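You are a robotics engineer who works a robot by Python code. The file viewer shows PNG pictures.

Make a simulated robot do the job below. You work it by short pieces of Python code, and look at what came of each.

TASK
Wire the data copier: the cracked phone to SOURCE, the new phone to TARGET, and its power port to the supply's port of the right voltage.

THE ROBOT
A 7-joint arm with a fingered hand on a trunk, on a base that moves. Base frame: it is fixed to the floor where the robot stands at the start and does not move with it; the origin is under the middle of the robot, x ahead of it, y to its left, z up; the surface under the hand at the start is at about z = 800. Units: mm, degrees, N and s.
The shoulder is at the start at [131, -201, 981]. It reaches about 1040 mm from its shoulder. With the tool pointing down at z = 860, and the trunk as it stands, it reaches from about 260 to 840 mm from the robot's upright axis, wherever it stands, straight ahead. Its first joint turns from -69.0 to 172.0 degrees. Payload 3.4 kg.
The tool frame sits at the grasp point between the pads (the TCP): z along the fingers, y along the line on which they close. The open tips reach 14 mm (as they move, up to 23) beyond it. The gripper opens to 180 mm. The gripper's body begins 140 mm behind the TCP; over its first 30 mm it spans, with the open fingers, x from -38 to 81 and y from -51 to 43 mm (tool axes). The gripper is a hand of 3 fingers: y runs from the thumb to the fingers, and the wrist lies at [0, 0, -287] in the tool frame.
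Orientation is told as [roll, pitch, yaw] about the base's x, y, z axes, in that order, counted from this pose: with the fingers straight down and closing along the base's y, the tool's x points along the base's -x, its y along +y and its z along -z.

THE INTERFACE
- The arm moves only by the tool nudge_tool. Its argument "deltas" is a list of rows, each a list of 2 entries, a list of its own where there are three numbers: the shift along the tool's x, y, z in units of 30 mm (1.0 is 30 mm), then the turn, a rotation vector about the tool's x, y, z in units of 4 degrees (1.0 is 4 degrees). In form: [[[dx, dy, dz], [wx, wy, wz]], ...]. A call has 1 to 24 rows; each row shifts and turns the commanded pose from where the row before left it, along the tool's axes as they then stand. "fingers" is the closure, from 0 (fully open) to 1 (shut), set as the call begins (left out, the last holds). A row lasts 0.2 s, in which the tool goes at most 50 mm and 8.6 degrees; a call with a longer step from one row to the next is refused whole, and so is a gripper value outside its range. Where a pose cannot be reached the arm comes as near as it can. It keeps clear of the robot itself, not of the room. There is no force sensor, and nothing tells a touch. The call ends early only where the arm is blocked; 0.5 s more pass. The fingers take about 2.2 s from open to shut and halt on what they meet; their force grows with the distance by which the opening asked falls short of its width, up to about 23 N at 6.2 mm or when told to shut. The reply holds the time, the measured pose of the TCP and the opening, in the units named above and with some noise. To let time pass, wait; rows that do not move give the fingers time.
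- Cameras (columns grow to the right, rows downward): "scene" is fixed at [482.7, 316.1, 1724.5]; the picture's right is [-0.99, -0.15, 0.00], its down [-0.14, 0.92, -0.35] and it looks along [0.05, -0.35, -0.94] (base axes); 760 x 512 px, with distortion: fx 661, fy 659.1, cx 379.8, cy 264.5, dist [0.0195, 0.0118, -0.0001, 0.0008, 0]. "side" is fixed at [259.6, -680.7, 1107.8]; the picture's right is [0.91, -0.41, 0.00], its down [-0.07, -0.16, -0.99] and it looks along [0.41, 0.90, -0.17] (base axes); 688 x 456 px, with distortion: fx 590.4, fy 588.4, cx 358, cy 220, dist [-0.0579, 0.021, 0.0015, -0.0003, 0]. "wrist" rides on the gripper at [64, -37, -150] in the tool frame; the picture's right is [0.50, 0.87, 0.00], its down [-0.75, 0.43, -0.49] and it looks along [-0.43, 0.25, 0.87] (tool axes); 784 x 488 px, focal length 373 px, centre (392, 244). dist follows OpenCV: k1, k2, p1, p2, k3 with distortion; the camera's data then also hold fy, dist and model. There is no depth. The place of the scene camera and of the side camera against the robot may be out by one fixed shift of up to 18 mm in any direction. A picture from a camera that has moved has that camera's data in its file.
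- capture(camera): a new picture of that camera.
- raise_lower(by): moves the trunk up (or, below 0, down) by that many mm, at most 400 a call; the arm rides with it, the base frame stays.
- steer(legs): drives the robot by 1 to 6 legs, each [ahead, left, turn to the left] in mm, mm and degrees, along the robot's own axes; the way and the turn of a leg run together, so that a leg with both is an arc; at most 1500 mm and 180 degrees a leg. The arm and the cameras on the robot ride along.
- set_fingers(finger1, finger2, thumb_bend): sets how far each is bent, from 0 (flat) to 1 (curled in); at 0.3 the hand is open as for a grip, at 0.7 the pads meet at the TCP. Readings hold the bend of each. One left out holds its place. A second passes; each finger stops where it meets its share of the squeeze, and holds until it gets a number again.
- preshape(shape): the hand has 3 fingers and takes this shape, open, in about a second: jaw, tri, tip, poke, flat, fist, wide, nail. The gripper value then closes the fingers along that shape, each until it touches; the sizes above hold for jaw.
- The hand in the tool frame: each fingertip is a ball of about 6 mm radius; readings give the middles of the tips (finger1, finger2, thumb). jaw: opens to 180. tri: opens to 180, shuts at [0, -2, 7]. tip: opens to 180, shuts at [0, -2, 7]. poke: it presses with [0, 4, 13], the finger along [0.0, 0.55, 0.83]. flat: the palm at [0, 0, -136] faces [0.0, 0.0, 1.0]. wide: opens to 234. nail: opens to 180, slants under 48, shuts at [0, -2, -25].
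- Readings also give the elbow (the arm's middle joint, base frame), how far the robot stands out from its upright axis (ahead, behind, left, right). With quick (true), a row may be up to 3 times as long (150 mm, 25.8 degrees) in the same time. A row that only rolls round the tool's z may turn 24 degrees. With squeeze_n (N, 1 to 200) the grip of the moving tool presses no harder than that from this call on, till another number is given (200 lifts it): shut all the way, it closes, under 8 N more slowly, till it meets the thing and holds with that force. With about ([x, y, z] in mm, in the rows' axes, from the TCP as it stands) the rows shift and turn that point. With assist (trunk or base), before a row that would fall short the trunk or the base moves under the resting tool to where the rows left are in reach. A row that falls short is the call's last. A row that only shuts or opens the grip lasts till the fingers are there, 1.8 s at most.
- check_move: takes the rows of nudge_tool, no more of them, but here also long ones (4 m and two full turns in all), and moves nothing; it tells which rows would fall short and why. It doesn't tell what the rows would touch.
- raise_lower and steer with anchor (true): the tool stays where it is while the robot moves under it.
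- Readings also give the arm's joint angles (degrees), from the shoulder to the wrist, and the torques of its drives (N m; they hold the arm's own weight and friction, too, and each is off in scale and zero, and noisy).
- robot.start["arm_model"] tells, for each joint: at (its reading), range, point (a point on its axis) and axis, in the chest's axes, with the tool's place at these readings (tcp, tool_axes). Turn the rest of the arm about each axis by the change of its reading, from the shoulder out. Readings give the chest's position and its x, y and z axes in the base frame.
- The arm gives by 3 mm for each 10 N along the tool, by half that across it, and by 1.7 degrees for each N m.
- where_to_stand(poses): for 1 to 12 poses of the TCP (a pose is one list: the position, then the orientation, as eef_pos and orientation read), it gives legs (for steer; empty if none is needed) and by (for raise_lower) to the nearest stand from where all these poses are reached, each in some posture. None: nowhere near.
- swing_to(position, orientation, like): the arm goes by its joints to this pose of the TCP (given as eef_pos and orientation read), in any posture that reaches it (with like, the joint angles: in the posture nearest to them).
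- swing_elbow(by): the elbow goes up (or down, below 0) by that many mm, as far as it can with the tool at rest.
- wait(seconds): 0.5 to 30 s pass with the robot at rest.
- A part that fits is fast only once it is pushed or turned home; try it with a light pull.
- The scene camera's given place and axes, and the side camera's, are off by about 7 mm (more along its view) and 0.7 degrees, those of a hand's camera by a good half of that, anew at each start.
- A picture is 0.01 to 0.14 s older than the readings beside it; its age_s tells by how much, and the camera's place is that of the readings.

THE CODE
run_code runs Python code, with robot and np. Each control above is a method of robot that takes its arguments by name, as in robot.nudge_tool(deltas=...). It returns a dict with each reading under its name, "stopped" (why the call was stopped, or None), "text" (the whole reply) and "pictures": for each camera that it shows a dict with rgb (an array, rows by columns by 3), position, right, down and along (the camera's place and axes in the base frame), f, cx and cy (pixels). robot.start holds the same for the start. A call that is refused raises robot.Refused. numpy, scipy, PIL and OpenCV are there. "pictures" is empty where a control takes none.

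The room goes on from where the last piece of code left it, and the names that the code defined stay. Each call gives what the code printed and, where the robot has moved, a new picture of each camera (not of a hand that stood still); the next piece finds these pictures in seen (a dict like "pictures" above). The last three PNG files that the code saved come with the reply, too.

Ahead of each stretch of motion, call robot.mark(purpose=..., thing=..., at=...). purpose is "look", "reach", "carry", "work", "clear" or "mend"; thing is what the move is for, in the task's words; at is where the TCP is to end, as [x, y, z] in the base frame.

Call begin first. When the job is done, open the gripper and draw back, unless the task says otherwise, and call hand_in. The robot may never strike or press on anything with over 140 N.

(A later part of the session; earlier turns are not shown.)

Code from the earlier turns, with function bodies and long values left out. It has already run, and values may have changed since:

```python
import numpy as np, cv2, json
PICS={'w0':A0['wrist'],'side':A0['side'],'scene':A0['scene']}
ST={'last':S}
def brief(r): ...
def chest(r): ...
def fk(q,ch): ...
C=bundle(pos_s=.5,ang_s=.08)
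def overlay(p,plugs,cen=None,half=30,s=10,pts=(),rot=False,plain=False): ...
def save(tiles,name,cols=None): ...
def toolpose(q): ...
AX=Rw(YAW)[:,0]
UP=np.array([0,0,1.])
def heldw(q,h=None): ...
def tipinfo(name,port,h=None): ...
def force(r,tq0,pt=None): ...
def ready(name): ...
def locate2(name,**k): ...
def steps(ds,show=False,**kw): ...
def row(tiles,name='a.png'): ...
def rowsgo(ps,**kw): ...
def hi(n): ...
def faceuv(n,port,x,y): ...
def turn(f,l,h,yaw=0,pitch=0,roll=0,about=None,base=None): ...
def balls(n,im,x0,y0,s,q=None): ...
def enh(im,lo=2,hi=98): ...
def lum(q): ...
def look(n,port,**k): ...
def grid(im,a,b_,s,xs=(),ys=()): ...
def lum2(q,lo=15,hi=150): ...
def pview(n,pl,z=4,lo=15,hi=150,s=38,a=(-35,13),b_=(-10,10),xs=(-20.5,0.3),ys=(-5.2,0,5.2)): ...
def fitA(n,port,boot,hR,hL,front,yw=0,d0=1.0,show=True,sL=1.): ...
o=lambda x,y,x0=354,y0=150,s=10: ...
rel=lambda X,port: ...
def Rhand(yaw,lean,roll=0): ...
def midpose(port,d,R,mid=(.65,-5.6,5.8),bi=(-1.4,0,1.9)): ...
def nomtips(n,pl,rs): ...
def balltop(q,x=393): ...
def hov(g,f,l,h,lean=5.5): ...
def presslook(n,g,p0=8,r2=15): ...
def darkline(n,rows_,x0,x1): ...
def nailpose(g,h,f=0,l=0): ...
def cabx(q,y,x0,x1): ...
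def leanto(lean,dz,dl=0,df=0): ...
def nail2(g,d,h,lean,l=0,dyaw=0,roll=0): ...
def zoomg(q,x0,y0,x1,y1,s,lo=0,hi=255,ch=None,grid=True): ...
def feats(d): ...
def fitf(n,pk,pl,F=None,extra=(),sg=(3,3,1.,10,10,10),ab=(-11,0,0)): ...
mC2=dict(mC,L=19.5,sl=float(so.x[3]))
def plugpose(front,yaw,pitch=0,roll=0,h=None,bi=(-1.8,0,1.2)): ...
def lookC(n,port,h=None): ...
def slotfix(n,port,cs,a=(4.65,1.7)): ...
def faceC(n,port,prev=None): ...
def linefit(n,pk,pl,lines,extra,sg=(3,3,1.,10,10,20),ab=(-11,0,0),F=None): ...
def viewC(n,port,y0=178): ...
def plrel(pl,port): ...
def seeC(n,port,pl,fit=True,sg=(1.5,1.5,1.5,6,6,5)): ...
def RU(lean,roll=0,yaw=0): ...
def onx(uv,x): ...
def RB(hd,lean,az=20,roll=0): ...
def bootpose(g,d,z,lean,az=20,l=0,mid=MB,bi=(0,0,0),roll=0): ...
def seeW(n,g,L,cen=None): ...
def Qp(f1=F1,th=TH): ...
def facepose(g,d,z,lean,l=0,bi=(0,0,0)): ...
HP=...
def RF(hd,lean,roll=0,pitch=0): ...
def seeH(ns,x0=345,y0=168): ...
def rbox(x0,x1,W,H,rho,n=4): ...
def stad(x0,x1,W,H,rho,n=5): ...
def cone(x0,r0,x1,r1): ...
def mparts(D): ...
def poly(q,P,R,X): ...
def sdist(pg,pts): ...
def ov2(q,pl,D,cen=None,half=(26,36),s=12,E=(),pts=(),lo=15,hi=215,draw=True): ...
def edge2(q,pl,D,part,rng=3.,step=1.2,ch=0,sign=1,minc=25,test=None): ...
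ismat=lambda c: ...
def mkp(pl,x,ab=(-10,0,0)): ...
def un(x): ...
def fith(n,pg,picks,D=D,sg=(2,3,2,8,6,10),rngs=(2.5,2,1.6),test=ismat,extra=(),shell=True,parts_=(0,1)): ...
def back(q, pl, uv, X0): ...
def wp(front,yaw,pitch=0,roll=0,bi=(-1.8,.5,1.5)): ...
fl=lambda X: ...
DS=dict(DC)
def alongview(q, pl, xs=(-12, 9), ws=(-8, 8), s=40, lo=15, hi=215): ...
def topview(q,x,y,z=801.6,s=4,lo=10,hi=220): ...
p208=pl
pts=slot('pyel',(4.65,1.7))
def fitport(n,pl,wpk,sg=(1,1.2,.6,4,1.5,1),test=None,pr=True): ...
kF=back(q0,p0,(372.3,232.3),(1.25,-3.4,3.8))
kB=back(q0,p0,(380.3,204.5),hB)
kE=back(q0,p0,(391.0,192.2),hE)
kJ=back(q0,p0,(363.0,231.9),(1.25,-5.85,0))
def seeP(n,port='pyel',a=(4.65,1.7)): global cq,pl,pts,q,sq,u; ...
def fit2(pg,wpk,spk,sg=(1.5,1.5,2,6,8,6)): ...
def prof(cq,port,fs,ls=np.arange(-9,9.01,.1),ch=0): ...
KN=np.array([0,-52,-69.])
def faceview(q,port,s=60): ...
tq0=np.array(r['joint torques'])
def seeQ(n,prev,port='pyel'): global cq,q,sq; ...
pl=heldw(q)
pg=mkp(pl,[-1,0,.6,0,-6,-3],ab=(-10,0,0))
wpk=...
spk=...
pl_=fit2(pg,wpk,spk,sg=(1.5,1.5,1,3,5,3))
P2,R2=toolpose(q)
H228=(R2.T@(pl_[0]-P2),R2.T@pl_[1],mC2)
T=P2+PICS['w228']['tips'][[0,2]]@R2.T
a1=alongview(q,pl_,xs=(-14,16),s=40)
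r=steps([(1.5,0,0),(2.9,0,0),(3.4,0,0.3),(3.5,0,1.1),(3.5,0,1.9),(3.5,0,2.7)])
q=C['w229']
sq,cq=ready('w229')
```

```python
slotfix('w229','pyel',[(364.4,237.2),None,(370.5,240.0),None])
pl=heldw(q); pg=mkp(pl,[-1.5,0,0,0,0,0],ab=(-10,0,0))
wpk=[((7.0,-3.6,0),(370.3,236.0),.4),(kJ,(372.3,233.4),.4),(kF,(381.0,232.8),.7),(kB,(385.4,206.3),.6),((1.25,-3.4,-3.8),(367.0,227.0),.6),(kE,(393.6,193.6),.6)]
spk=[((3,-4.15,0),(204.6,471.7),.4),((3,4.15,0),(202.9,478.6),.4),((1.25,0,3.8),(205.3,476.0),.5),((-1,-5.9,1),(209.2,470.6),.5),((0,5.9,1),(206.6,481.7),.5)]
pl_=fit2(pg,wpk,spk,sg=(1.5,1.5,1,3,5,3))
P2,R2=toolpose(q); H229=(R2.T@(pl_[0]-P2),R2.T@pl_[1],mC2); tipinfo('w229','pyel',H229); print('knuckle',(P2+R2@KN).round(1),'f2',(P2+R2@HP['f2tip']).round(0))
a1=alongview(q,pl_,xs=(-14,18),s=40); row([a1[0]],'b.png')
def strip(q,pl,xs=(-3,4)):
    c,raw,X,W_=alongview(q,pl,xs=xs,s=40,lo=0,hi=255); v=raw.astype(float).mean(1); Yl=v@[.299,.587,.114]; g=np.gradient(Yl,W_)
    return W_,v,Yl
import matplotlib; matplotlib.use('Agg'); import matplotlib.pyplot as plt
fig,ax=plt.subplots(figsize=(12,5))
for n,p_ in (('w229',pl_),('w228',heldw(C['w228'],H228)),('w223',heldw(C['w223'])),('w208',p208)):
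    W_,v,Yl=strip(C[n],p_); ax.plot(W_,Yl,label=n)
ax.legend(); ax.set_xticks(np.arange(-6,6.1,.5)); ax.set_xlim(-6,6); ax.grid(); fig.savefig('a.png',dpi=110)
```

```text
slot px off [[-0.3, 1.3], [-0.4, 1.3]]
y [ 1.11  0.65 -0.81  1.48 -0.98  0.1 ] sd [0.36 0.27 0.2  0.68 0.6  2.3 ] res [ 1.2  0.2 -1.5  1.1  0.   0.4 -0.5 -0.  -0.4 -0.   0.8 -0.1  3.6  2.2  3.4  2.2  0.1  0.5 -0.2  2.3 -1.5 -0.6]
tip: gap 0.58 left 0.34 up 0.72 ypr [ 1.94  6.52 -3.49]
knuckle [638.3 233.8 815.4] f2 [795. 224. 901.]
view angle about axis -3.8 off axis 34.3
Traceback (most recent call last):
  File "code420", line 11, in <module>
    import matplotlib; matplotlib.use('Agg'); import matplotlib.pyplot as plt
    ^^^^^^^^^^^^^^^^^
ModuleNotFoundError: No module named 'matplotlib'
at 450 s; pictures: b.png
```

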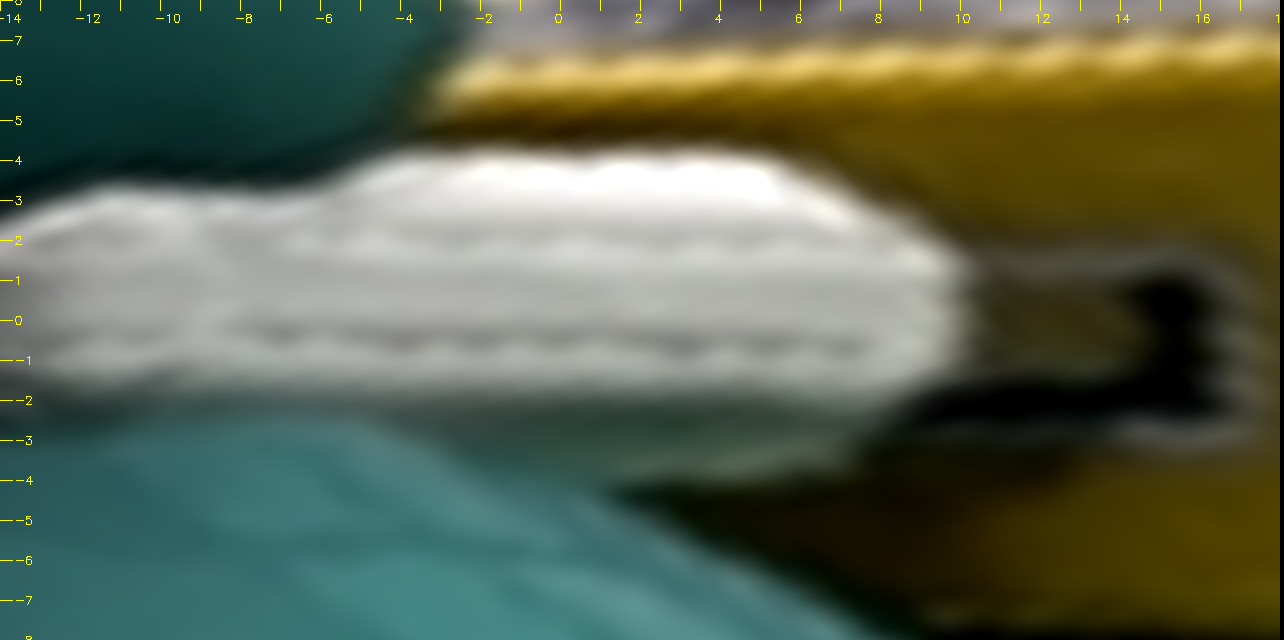

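```python
pl_=mkp(pl_,[0,0,0,0,.35,-2.2],ab=(0,0,0)); HELD=(R2.T@(pl_[0]-P2),R2.T@pl_[1],mC2); b0=ST['cmd']
ps=[turn(-2.2,0,0,base=b0),turn(-4.6,0,-.1,yaw=-.4,pitch=.8,roll=1,base=b0),turn(-5.6,-.1,-.5,yaw=-1,pitch=1.7,roll=3,base=b0),turn(-4.8,-.15,-.7,yaw=-1.3,pitch=2,roll=4,base=b0),turn(-3.4,-.15,-.7,yaw=-1.3,pitch=2,roll=4,base=b0),turn(-2.4,-.15,-.7,yaw=-1.3,pitch=2,roll=4,base=b0)]
print([round((p_+R_@KN)[2]-(b0[0]+b0[1]@KN)[2]+815.4,1) for p_,R_ in ps])
r=rowsgo(ps); brief(r); print('F',force(r,tq0))
seeQ('w230','w229'); prof(cq,'pyel',[(-3,.1),(-4,.2),(-5,.2),(-6,.2),(-9,1),(-10,1)])
```

```text
[np.float64(815.4), np.float64(815.0), np.float64(813.2), np.float64(812.1), np.float64(812.1), np.float64(812.1)]
{'stopped': None, 'clock': 451.5, 'eef_pos': [687.4, 290.6, 855.3], 'orientation': [79.9, 12.3, -35.1], 'bend': [0.71, 0.0, 0.68], 'fingertips': [[2.0, 2.1, 5.2], [-120.0, 68.9, -16.4], [0.5, -12.6, 8.9]], 'joint angles': [100.3, 42.4, -86.0, 81.0, -20.6, 18.4, 110.9], 'joint torques': [-1.93, -9.16, -4.68, 7.99, 1.39, -0.44, -0.11], 'elbow': [238.1, -150.0, 892.1]}
F [ 15.73  26.22 -14.97]
w230 [('cAR', 1.0, [-1.0, -0.6])]
cost 1.6 n 1
w230 tool [686.12 291.7  856.05] minus cmd [-0.89 -2.71  8.63] [ 0.52 -0.52 -0.47]
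f -3 edges -9.00 0.10 centre -4.45 width 9.10 peak 137.0
f -4 edges -9.00 0.10 centre -4.45 width 9.10 peak 161.0
f -5 edges -9.00 0.10 centre -4.45 width 9.10 peak 212.0
f -6 edges -9.00 1.60 centre -3.70 width 10.60 peak 233.0
f -9 edges -0.00 2.60 centre 1.30 width 2.60 peak 221.0
f -10 edges -2.20 4.90 centre 1.35 width 7.10 peak 176.0
at 451 s; pictures: scene, wrist, side, a.png, b.png, c.png
```

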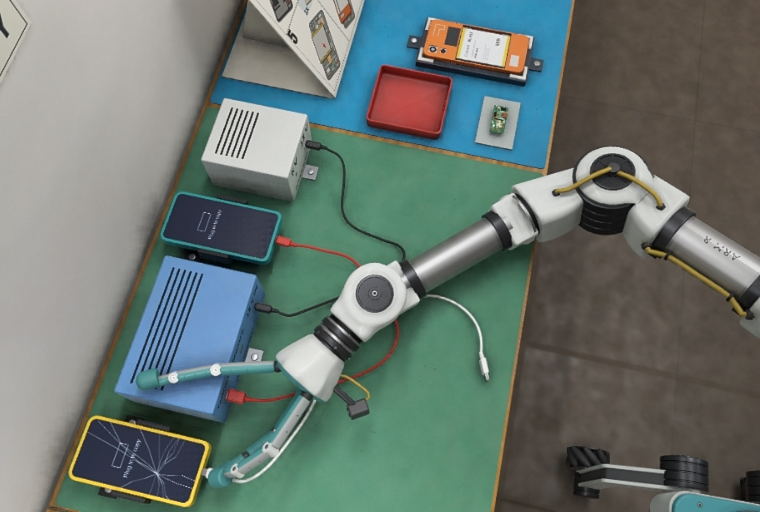

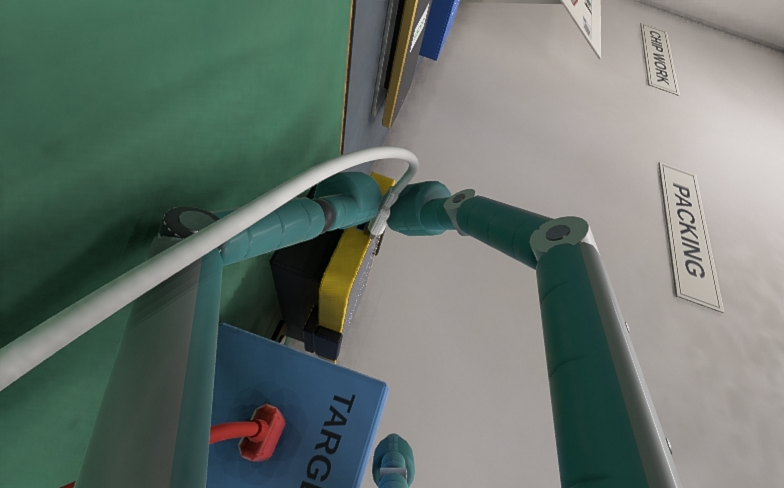

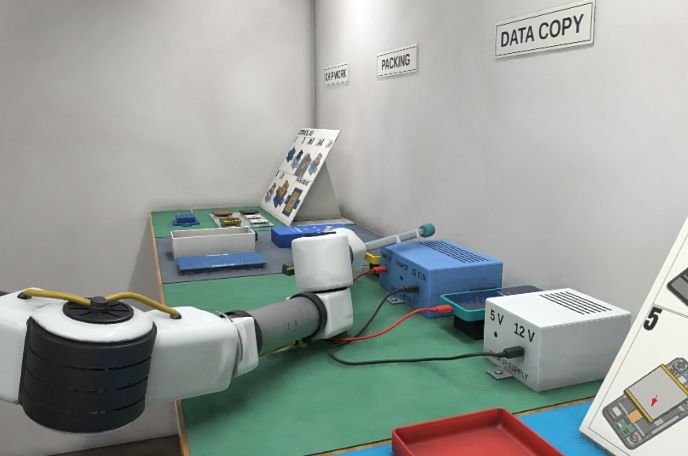

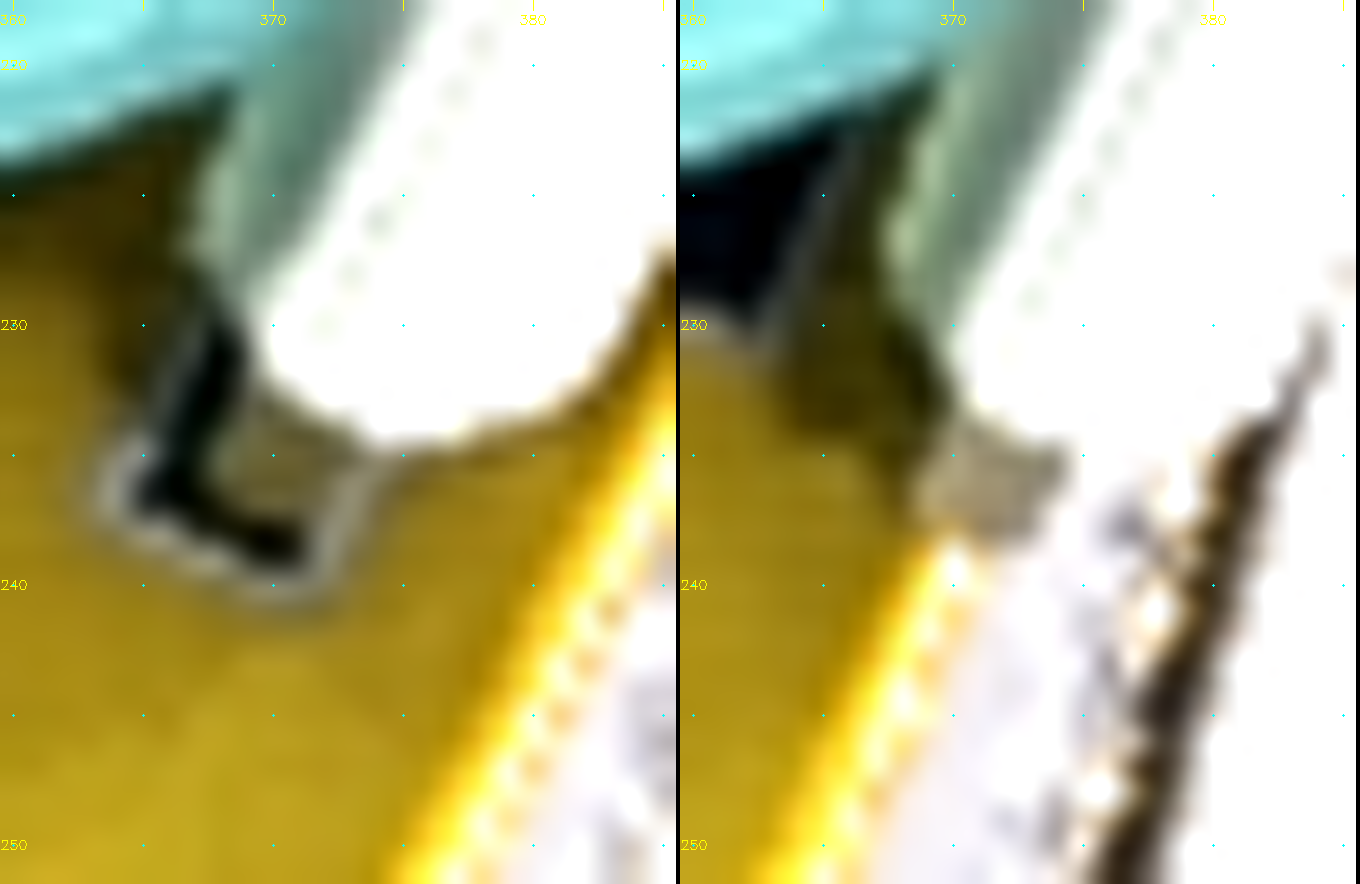

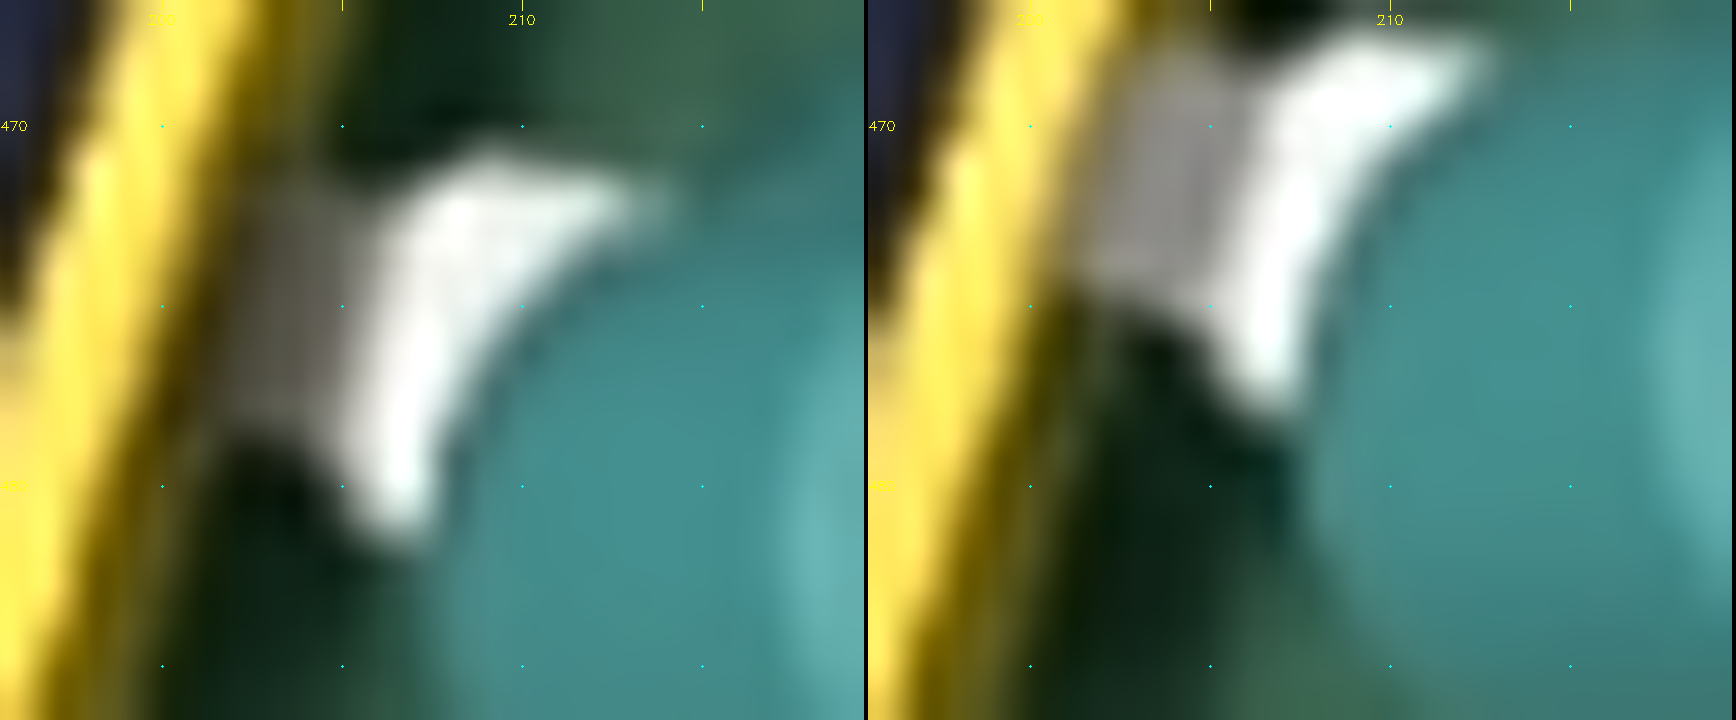

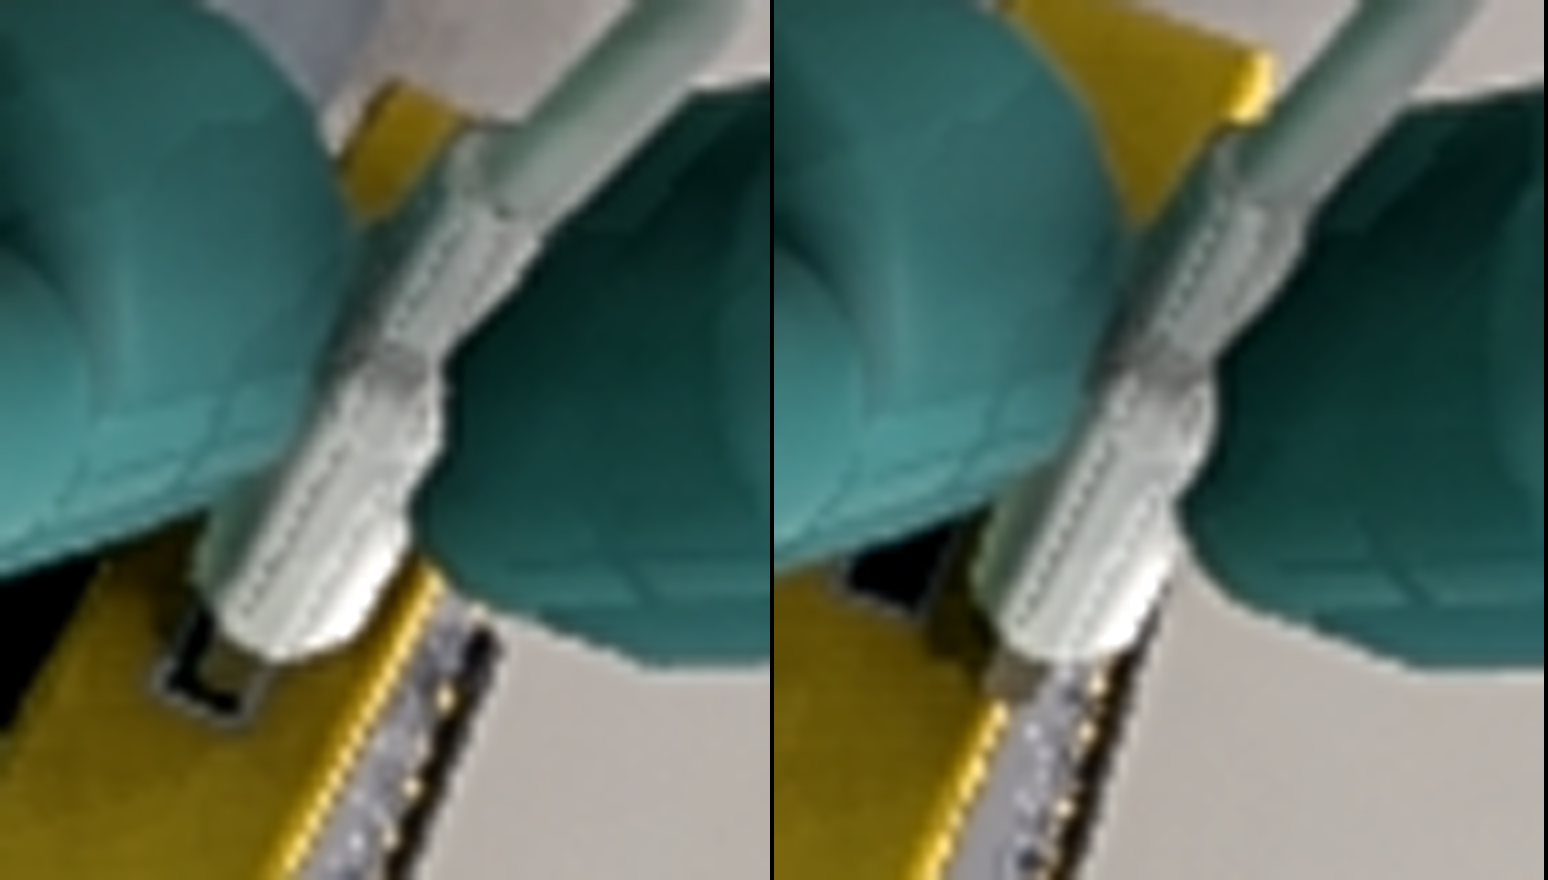

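```python
tq_hit=np.array(r['joint torques']); r_hit=r
ps=[turn(-4.5,0,1,yaw=-1,pitch=1.5,roll=2.5,base=b0),turn(-7,0,2,yaw=-1,pitch=1.5,roll=1,base=b0),turn(-9,0,2,yaw=-1,pitch=1.5,roll=0,base=b0)]
robot.mark(purpose='mend',thing='forearm off the table edge',at=[float(x) for x in ps[-1][0]])
r=rowsgo(ps); brief(r)
r=robot.swing_elbow(by=60); ST['last']=r; brief(r); print(r['text'][:200])
qj=np.array(r_hit['joint angles']); p_,R_,pts_,axs_=fk(qj,chest(r_hit)); print(pts_.round(0))
for s_ in (.2,.3,.4,.5):
    c_=pts_[3]+(pts_[5]-pts_[3])*s_; J=np.cross(axs_[:4],c_-pts_[:4])/1000; d_=(tq_hit-tq0)[:4]; F_=np.linalg.lstsq(J,d_,rcond=None)[0]; print(s_,c_.round(0),F_.round(0),(J@F_-d_).round(1))
locate2('w231'); row([zoomg(C[m],355,178,410,252,11,10,210) for m in ('w229','w231')])
```

```text
{'stopped': None, 'clock': 452.6, 'eef_pos': [676.9, 303.1, 845.6], 'orientation': [75.4, 10.6, -34.5], 'bend': [0.72, 0.0, 0.66], 'fingertips': [[0.2, 0.5, 2.5], [-120.0, 68.9, -16.4], [0.0, -15.1, 6.9]], 'joint angles': [106.3, 42.8, -92.8, 82.3, -23.3, 18.5, 115.4], 'joint torques': [21.76, 2.5, 8.67, -0.38, 0.03, -0.06, -0.14], 'elbow': [241.0, -154.7, 918.0]}
{'stopped': None, 'clock': 454.2, 'eef_pos': [680.8, 296.5, 853.6], 'orientation': [76.3, 10.1, -34.9], 'bend': [0.72, 0.0, 0.67], 'fingertips': [[-0.8, 1.6, 4.3], [-120.0, 68.9, -16.4], [-0.2, -14.5, 8.3]], 'joint angles': [118.9, 43.6, -110.9, 92.1, 25.3, 10.6, 74.8], 'joint torques': [24.46, -0.35, 10.17, -1.43, -0.25, 0.35, -0.08], 'elbow': [240.3, -160.9, 973.6]}
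clock: 454.2
eef_pos: [680.8, 296.5, 853.6]
orientation: [76.3, 10.1, -34.9]
grip_width: 0.9
shape: fingers
bend: [0.72, 0.0, 0.67]
fingertips: [[-0.8, 1.6, 4.3], [-120.0, 68.9, -16.4], [-0.2, -14.5, 
[[ -60.  156.  962.]
 [ -60.   81.  962.]
 [  23.    3.  941.]
 [ 237. -155.  891.]
 [ 345. -109.  873.]
 [ 530.   56.  909.]
 [ 559.  102.  899.]]
0.2 [ 296. -112.  895.] [-105.   77.  -61.] [-1.8 -0.3  6.5 -0. ]
0.3 [325. -91. 896.] [-74.  53. -61.] [-1.6 -0.2  4.5 -0. ]
0.4 [354. -70. 898.] [-57.  40. -59.] [-1.1 -0.2  2.8 -0. ]
0.5 [384. -49. 900.] [-47.  33. -56.] [-0.7 -0.1  1.5 -0. ]
w231 [('cAR', 0.99, [-1.3, -0.0])]
cost 2.0 n 1
w231 tool [679.79 297.87 853.28] minus cmd [-0.65  2.48  2.89] [ 0.37 -0.18  0.05]
at 454 s; pictures: scene, wrist, side, a.png
```

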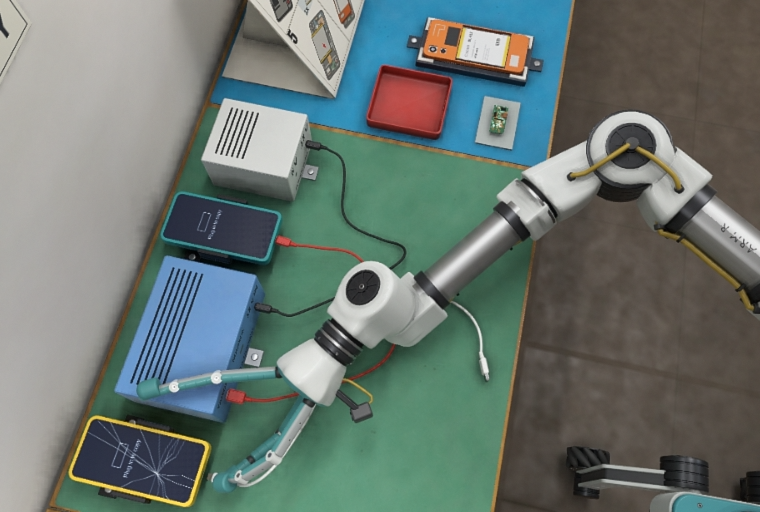

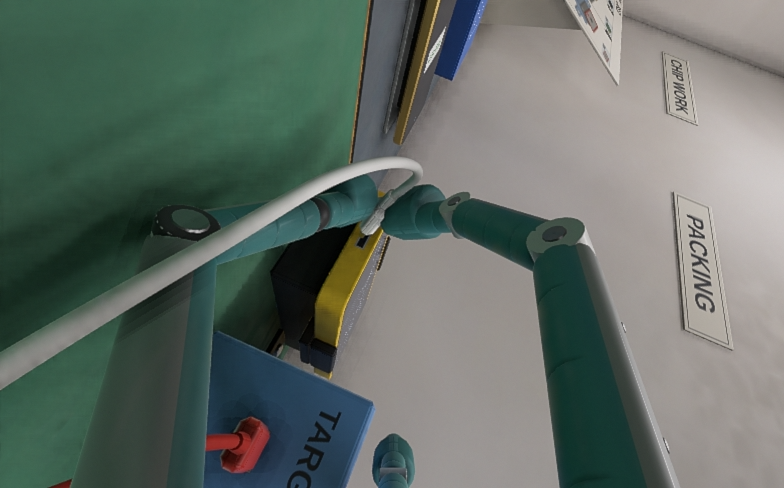

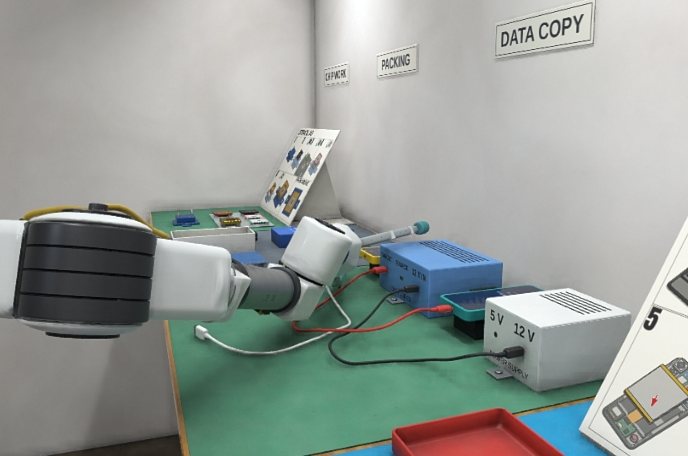

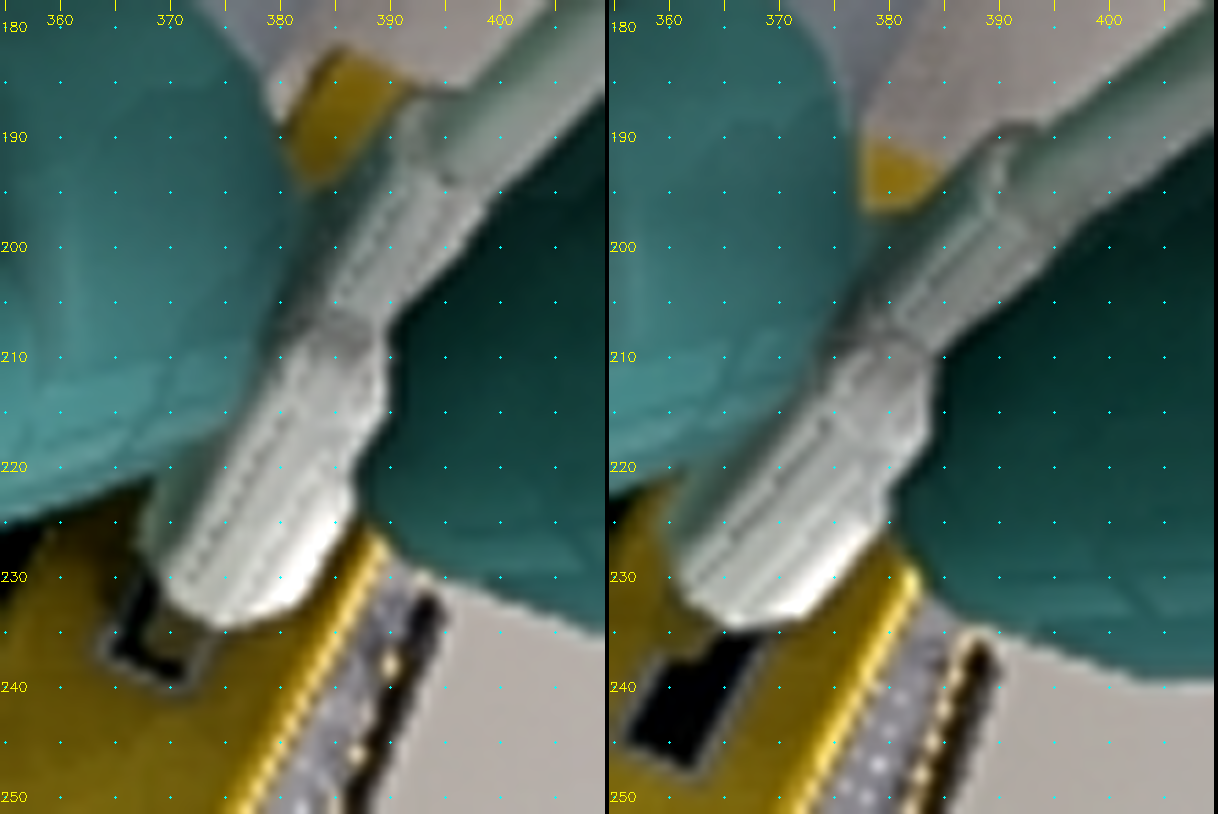

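```python
def wristinfo(qj,ch):
    p_,R_,P_,A_=fk(np.array(qj,float),ch); a5,a6=A_[4],A_[5]
    t=np.linalg.lstsq(np.c_[a5,-a6],P_[5]-P_[4],rcond=None)[0]; c=P_[4]+a5*t[0]; return c,a6,a5,P_,A_
c,a6,a5,P_,A_=wristinfo(r_hit['joint angles'],chest(r_hit)); print('hit: forearm end',c.round(0),'J6 axis',a6.round(2),'J5 axis',a5.round(2))
for s_ in (-150,-100,-50,0,30):
    c_=c+a5*s_*np.sign(a5[0]); c_[2]=801.6; J=np.cross(A_[:5],c_-P_[:5])/1000; d_=(tq_hit-tq0)[:5]; F_=np.linalg.lstsq(J,d_,rcond=None)[0]; print(s_,c_.round(0),F_.round(0),(J@F_-d_).round(1))
for nm,qj in (('w228',[104.2,42.3,-90.1,80.1,-23.3,20.1,112.0]),('w229',[104.5,42.2,-90.1,79.7,-23.1,20.5,112.1]),('now',r['joint angles'])):
    c,a6,a5,_,_=wristinfo(qj,chest(r)); print(nm,c.round(0),a6.round(2),a5.round(2))
q=C['w231']; sq,cq=ready('w231'); s0=ready('w230')[0]
c0=wristinfo(r_hit['joint angles'],chest(r_hit))[0]
row([overlay(s0,[],cen=(310,295),half=(80,70),s=5,pts=[c0,np.r_[c0[:2],801.6]]),overlay(sq,[],cen=(310,295),half=(80,70),s=5,pts=[c,np.r_[c[:2],801.6]])])
row([zoomg(q,350,186,400,252,14,10,200),zoomg(cq,198,467,224,489,32,15,230)],'b.png')
```

```text
hit: forearm end [532.  41. 844.] J6 axis [-0.03  0.23  0.97] J5 axis [ 0.77  0.62 -0.12]
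-150 [416. -52. 802.] [-37.  27. -46.] [-1.   0.1  2.2 -0.5  1.7]
-100 [454. -21. 802.] [-32.  23. -43.] [-0.4  0.   0.8 -0.3  1.1]
-50 [493.  10. 802.] [-28.  20. -40.] [ 0.2 -0.  -0.3 -0.1  0.6]
0 [532.  41. 802.] [-24.  18. -38.] [ 0.8 -0.  -1.3 -0.   0.3]
30 [555.  60. 802.] [-22.  17. -36.] [ 1.1 -0.  -1.7 -0.   0.1]
w228 [539.  40. 853.] [-0.08  0.31  0.95] [ 0.78  0.61 -0.14]
w229 [541.  39. 856.] [-0.08  0.31  0.95] [ 0.78  0.61 -0.14]
now [494.  67. 866.] [ 0.47 -0.05  0.88] [ 0.64  0.7  -0.31]
at 454 s; pictures: a.png, b.png
```

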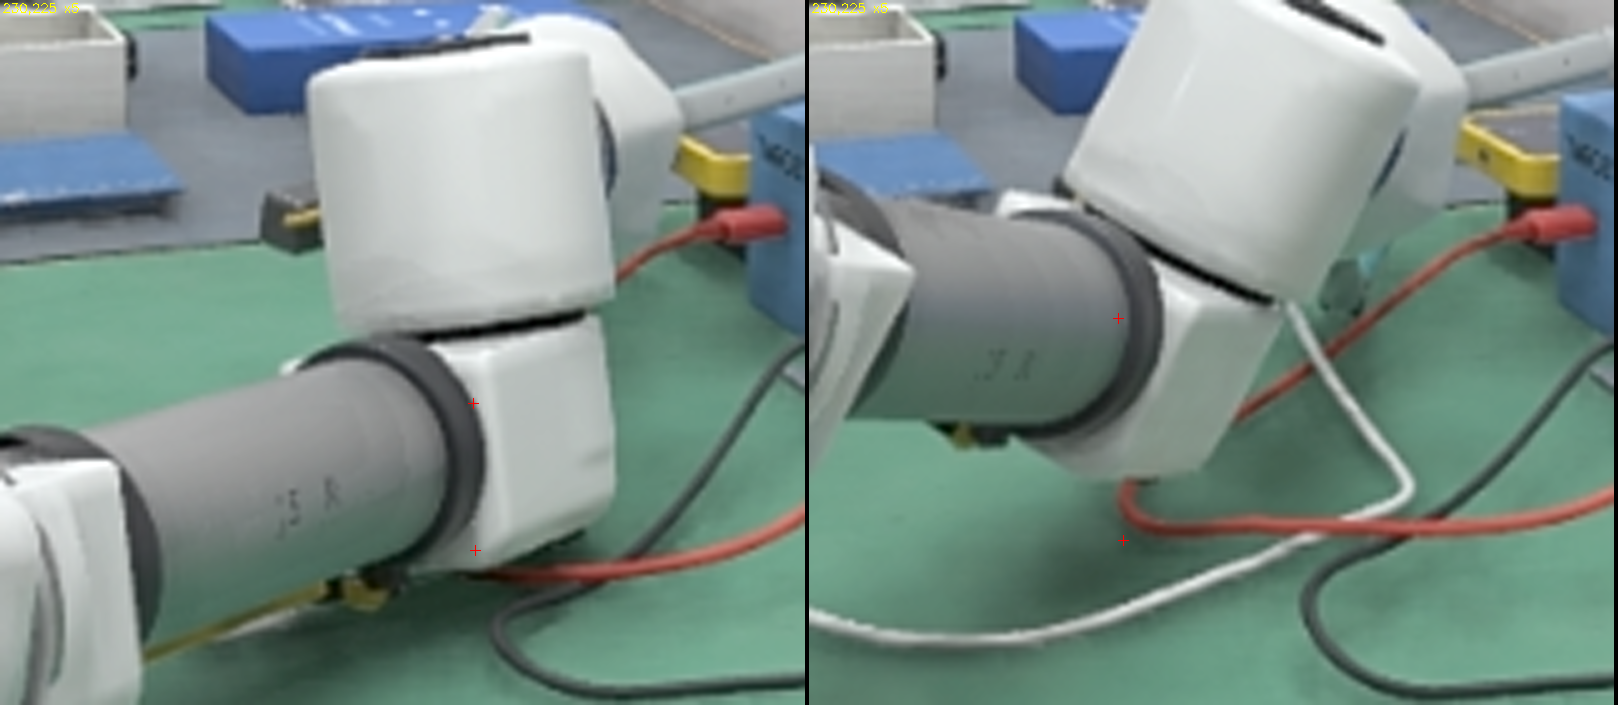

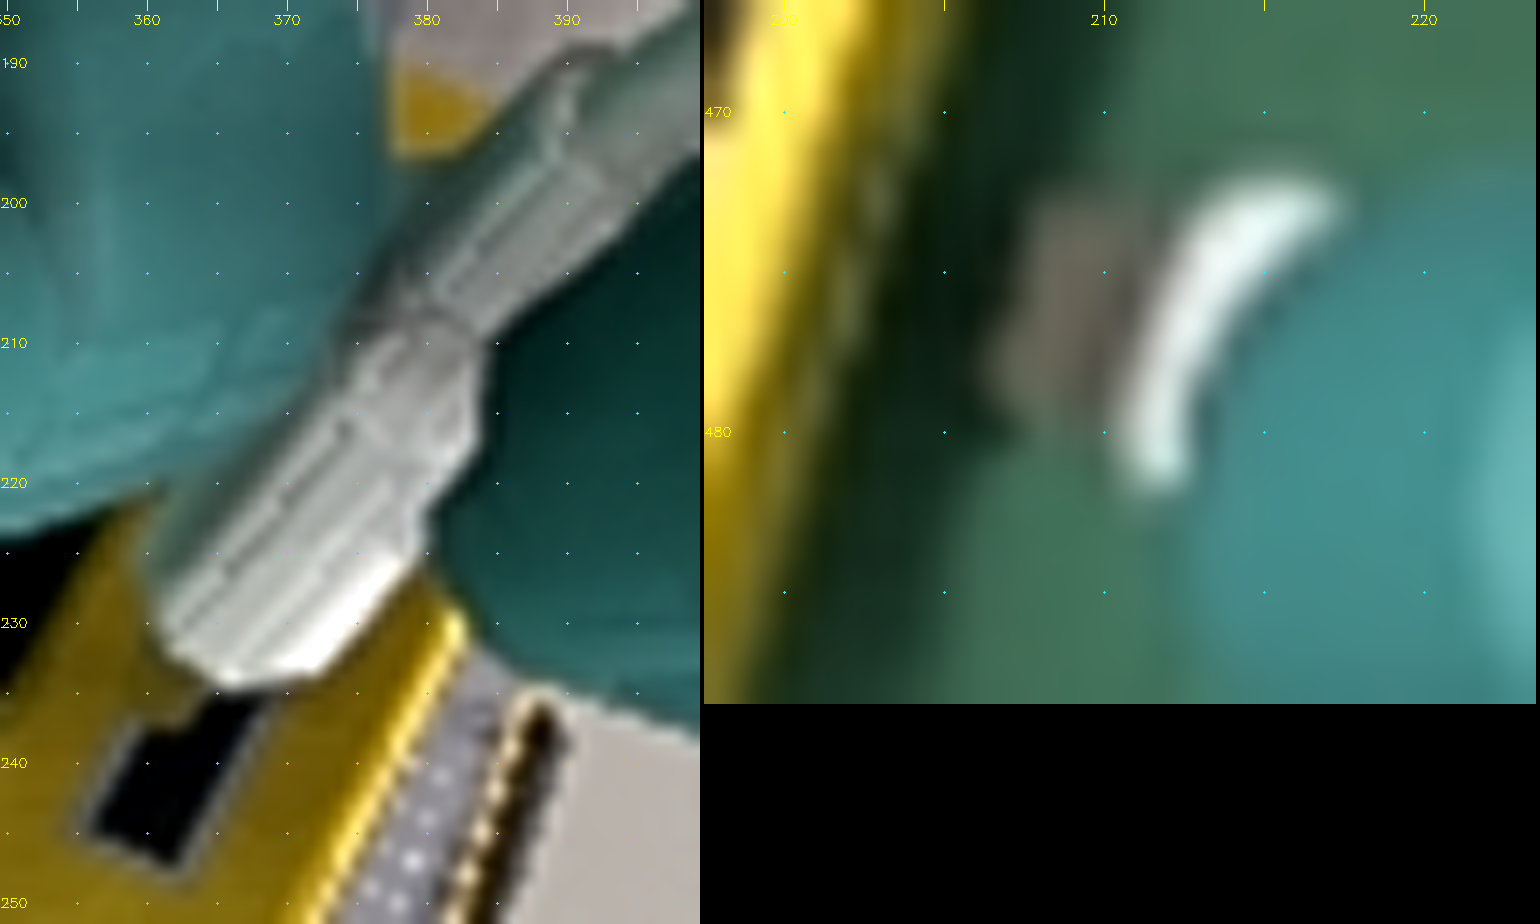

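```python
slotfix('w231','pyel',[(355.6,245.0),None,(362.2,247.9),None])
pl=heldw(q); pg=mkp(pl,[0,0,-3,0,7,6],ab=(-10,0,0))
wpk=[((7.3,-3.6,0),(361.6,235.2),.6),(kJ,(363.7,233.0),.4),(kF,(372.5,233.5),.7),(kB,(380.0,208.3),.6),((1.25,-3.4,-3.8),(359.2,225.0),.6),(kE,(390.5,197.3),.6)]
spk=[((7.8,-4.15,0),(207.6,472.4),.4),((7.8,4.15,0),(206.0,479.2),.4),((1.25,0,3.8),(211.2,476.6),.5),((-1,-5.9,1),(215.3,471.6),.5),((0,5.9,1),(212.0,482.3),.6)]
pl_=fit2(pg,wpk,spk,sg=(1.5,1.5,2,3,5,3))
P2,R2=toolpose(q); H231=(R2.T@(pl_[0]-P2),R2.T@pl_[1],mC2); tipinfo('w231','pyel',H231); KN2=np.array([0,-54.5,-69.6]); print('knuckle',(P2+R2@KN2).round(1),'f2',(P2+R2@HP['f2tip']).round(0))
T=P2+PICS['w231']['tips'][[0,2]]@R2.T; print('tips in plug',((T-pl_[0])@pl_[1]).round(1).tolist())
row([ov2(q,pl_,DS,cen=(375,220),half=(24,30),s=14,pts=pts,hi=190),ov2(cq,pl_,DS,cen=(209,477),half=(13,11),s=36,pts=pts,hi=220)])
a1=alongview(q,pl_,xs=(-14,18),s=40); row([a1[0]],'b.png')
save([zoomg(C[n],130,170,480,260,5,10,200,grid=False) for n in ('w211','w229','w231')],'c.png',1)
```

```text
slot px off [[-0.8, 1.5], [-0.2, 1.7]]
y [ 0.16 -1.88  0.78 -0.55 -2.05  2.35] sd [0.35 0.25 0.2  0.91 0.51 2.7 ] res [ 0.4  0.4 -1.4  0.6  0.1  0.4  0.1 -0.  -0.   1.2  0.1 -0.2  3.   2.1  1.8  2.2 -0.1  1.1 -0.2  2.7 -0.8  0.4]
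tip: gap 8.46 left 0.18 up 0.09 ypr [ 1.9  12.96  3.27]
knuckle [628.1 236.2 817.3] f2 [787. 225. 902.]
tips in plug [[-13.5, 0.1, 8.3], [-12.7, 1.1, -8.3]]
view angle about axis -3.9 off axis 33.4
at 454 s; pictures: a.png, b.png, c.png
```

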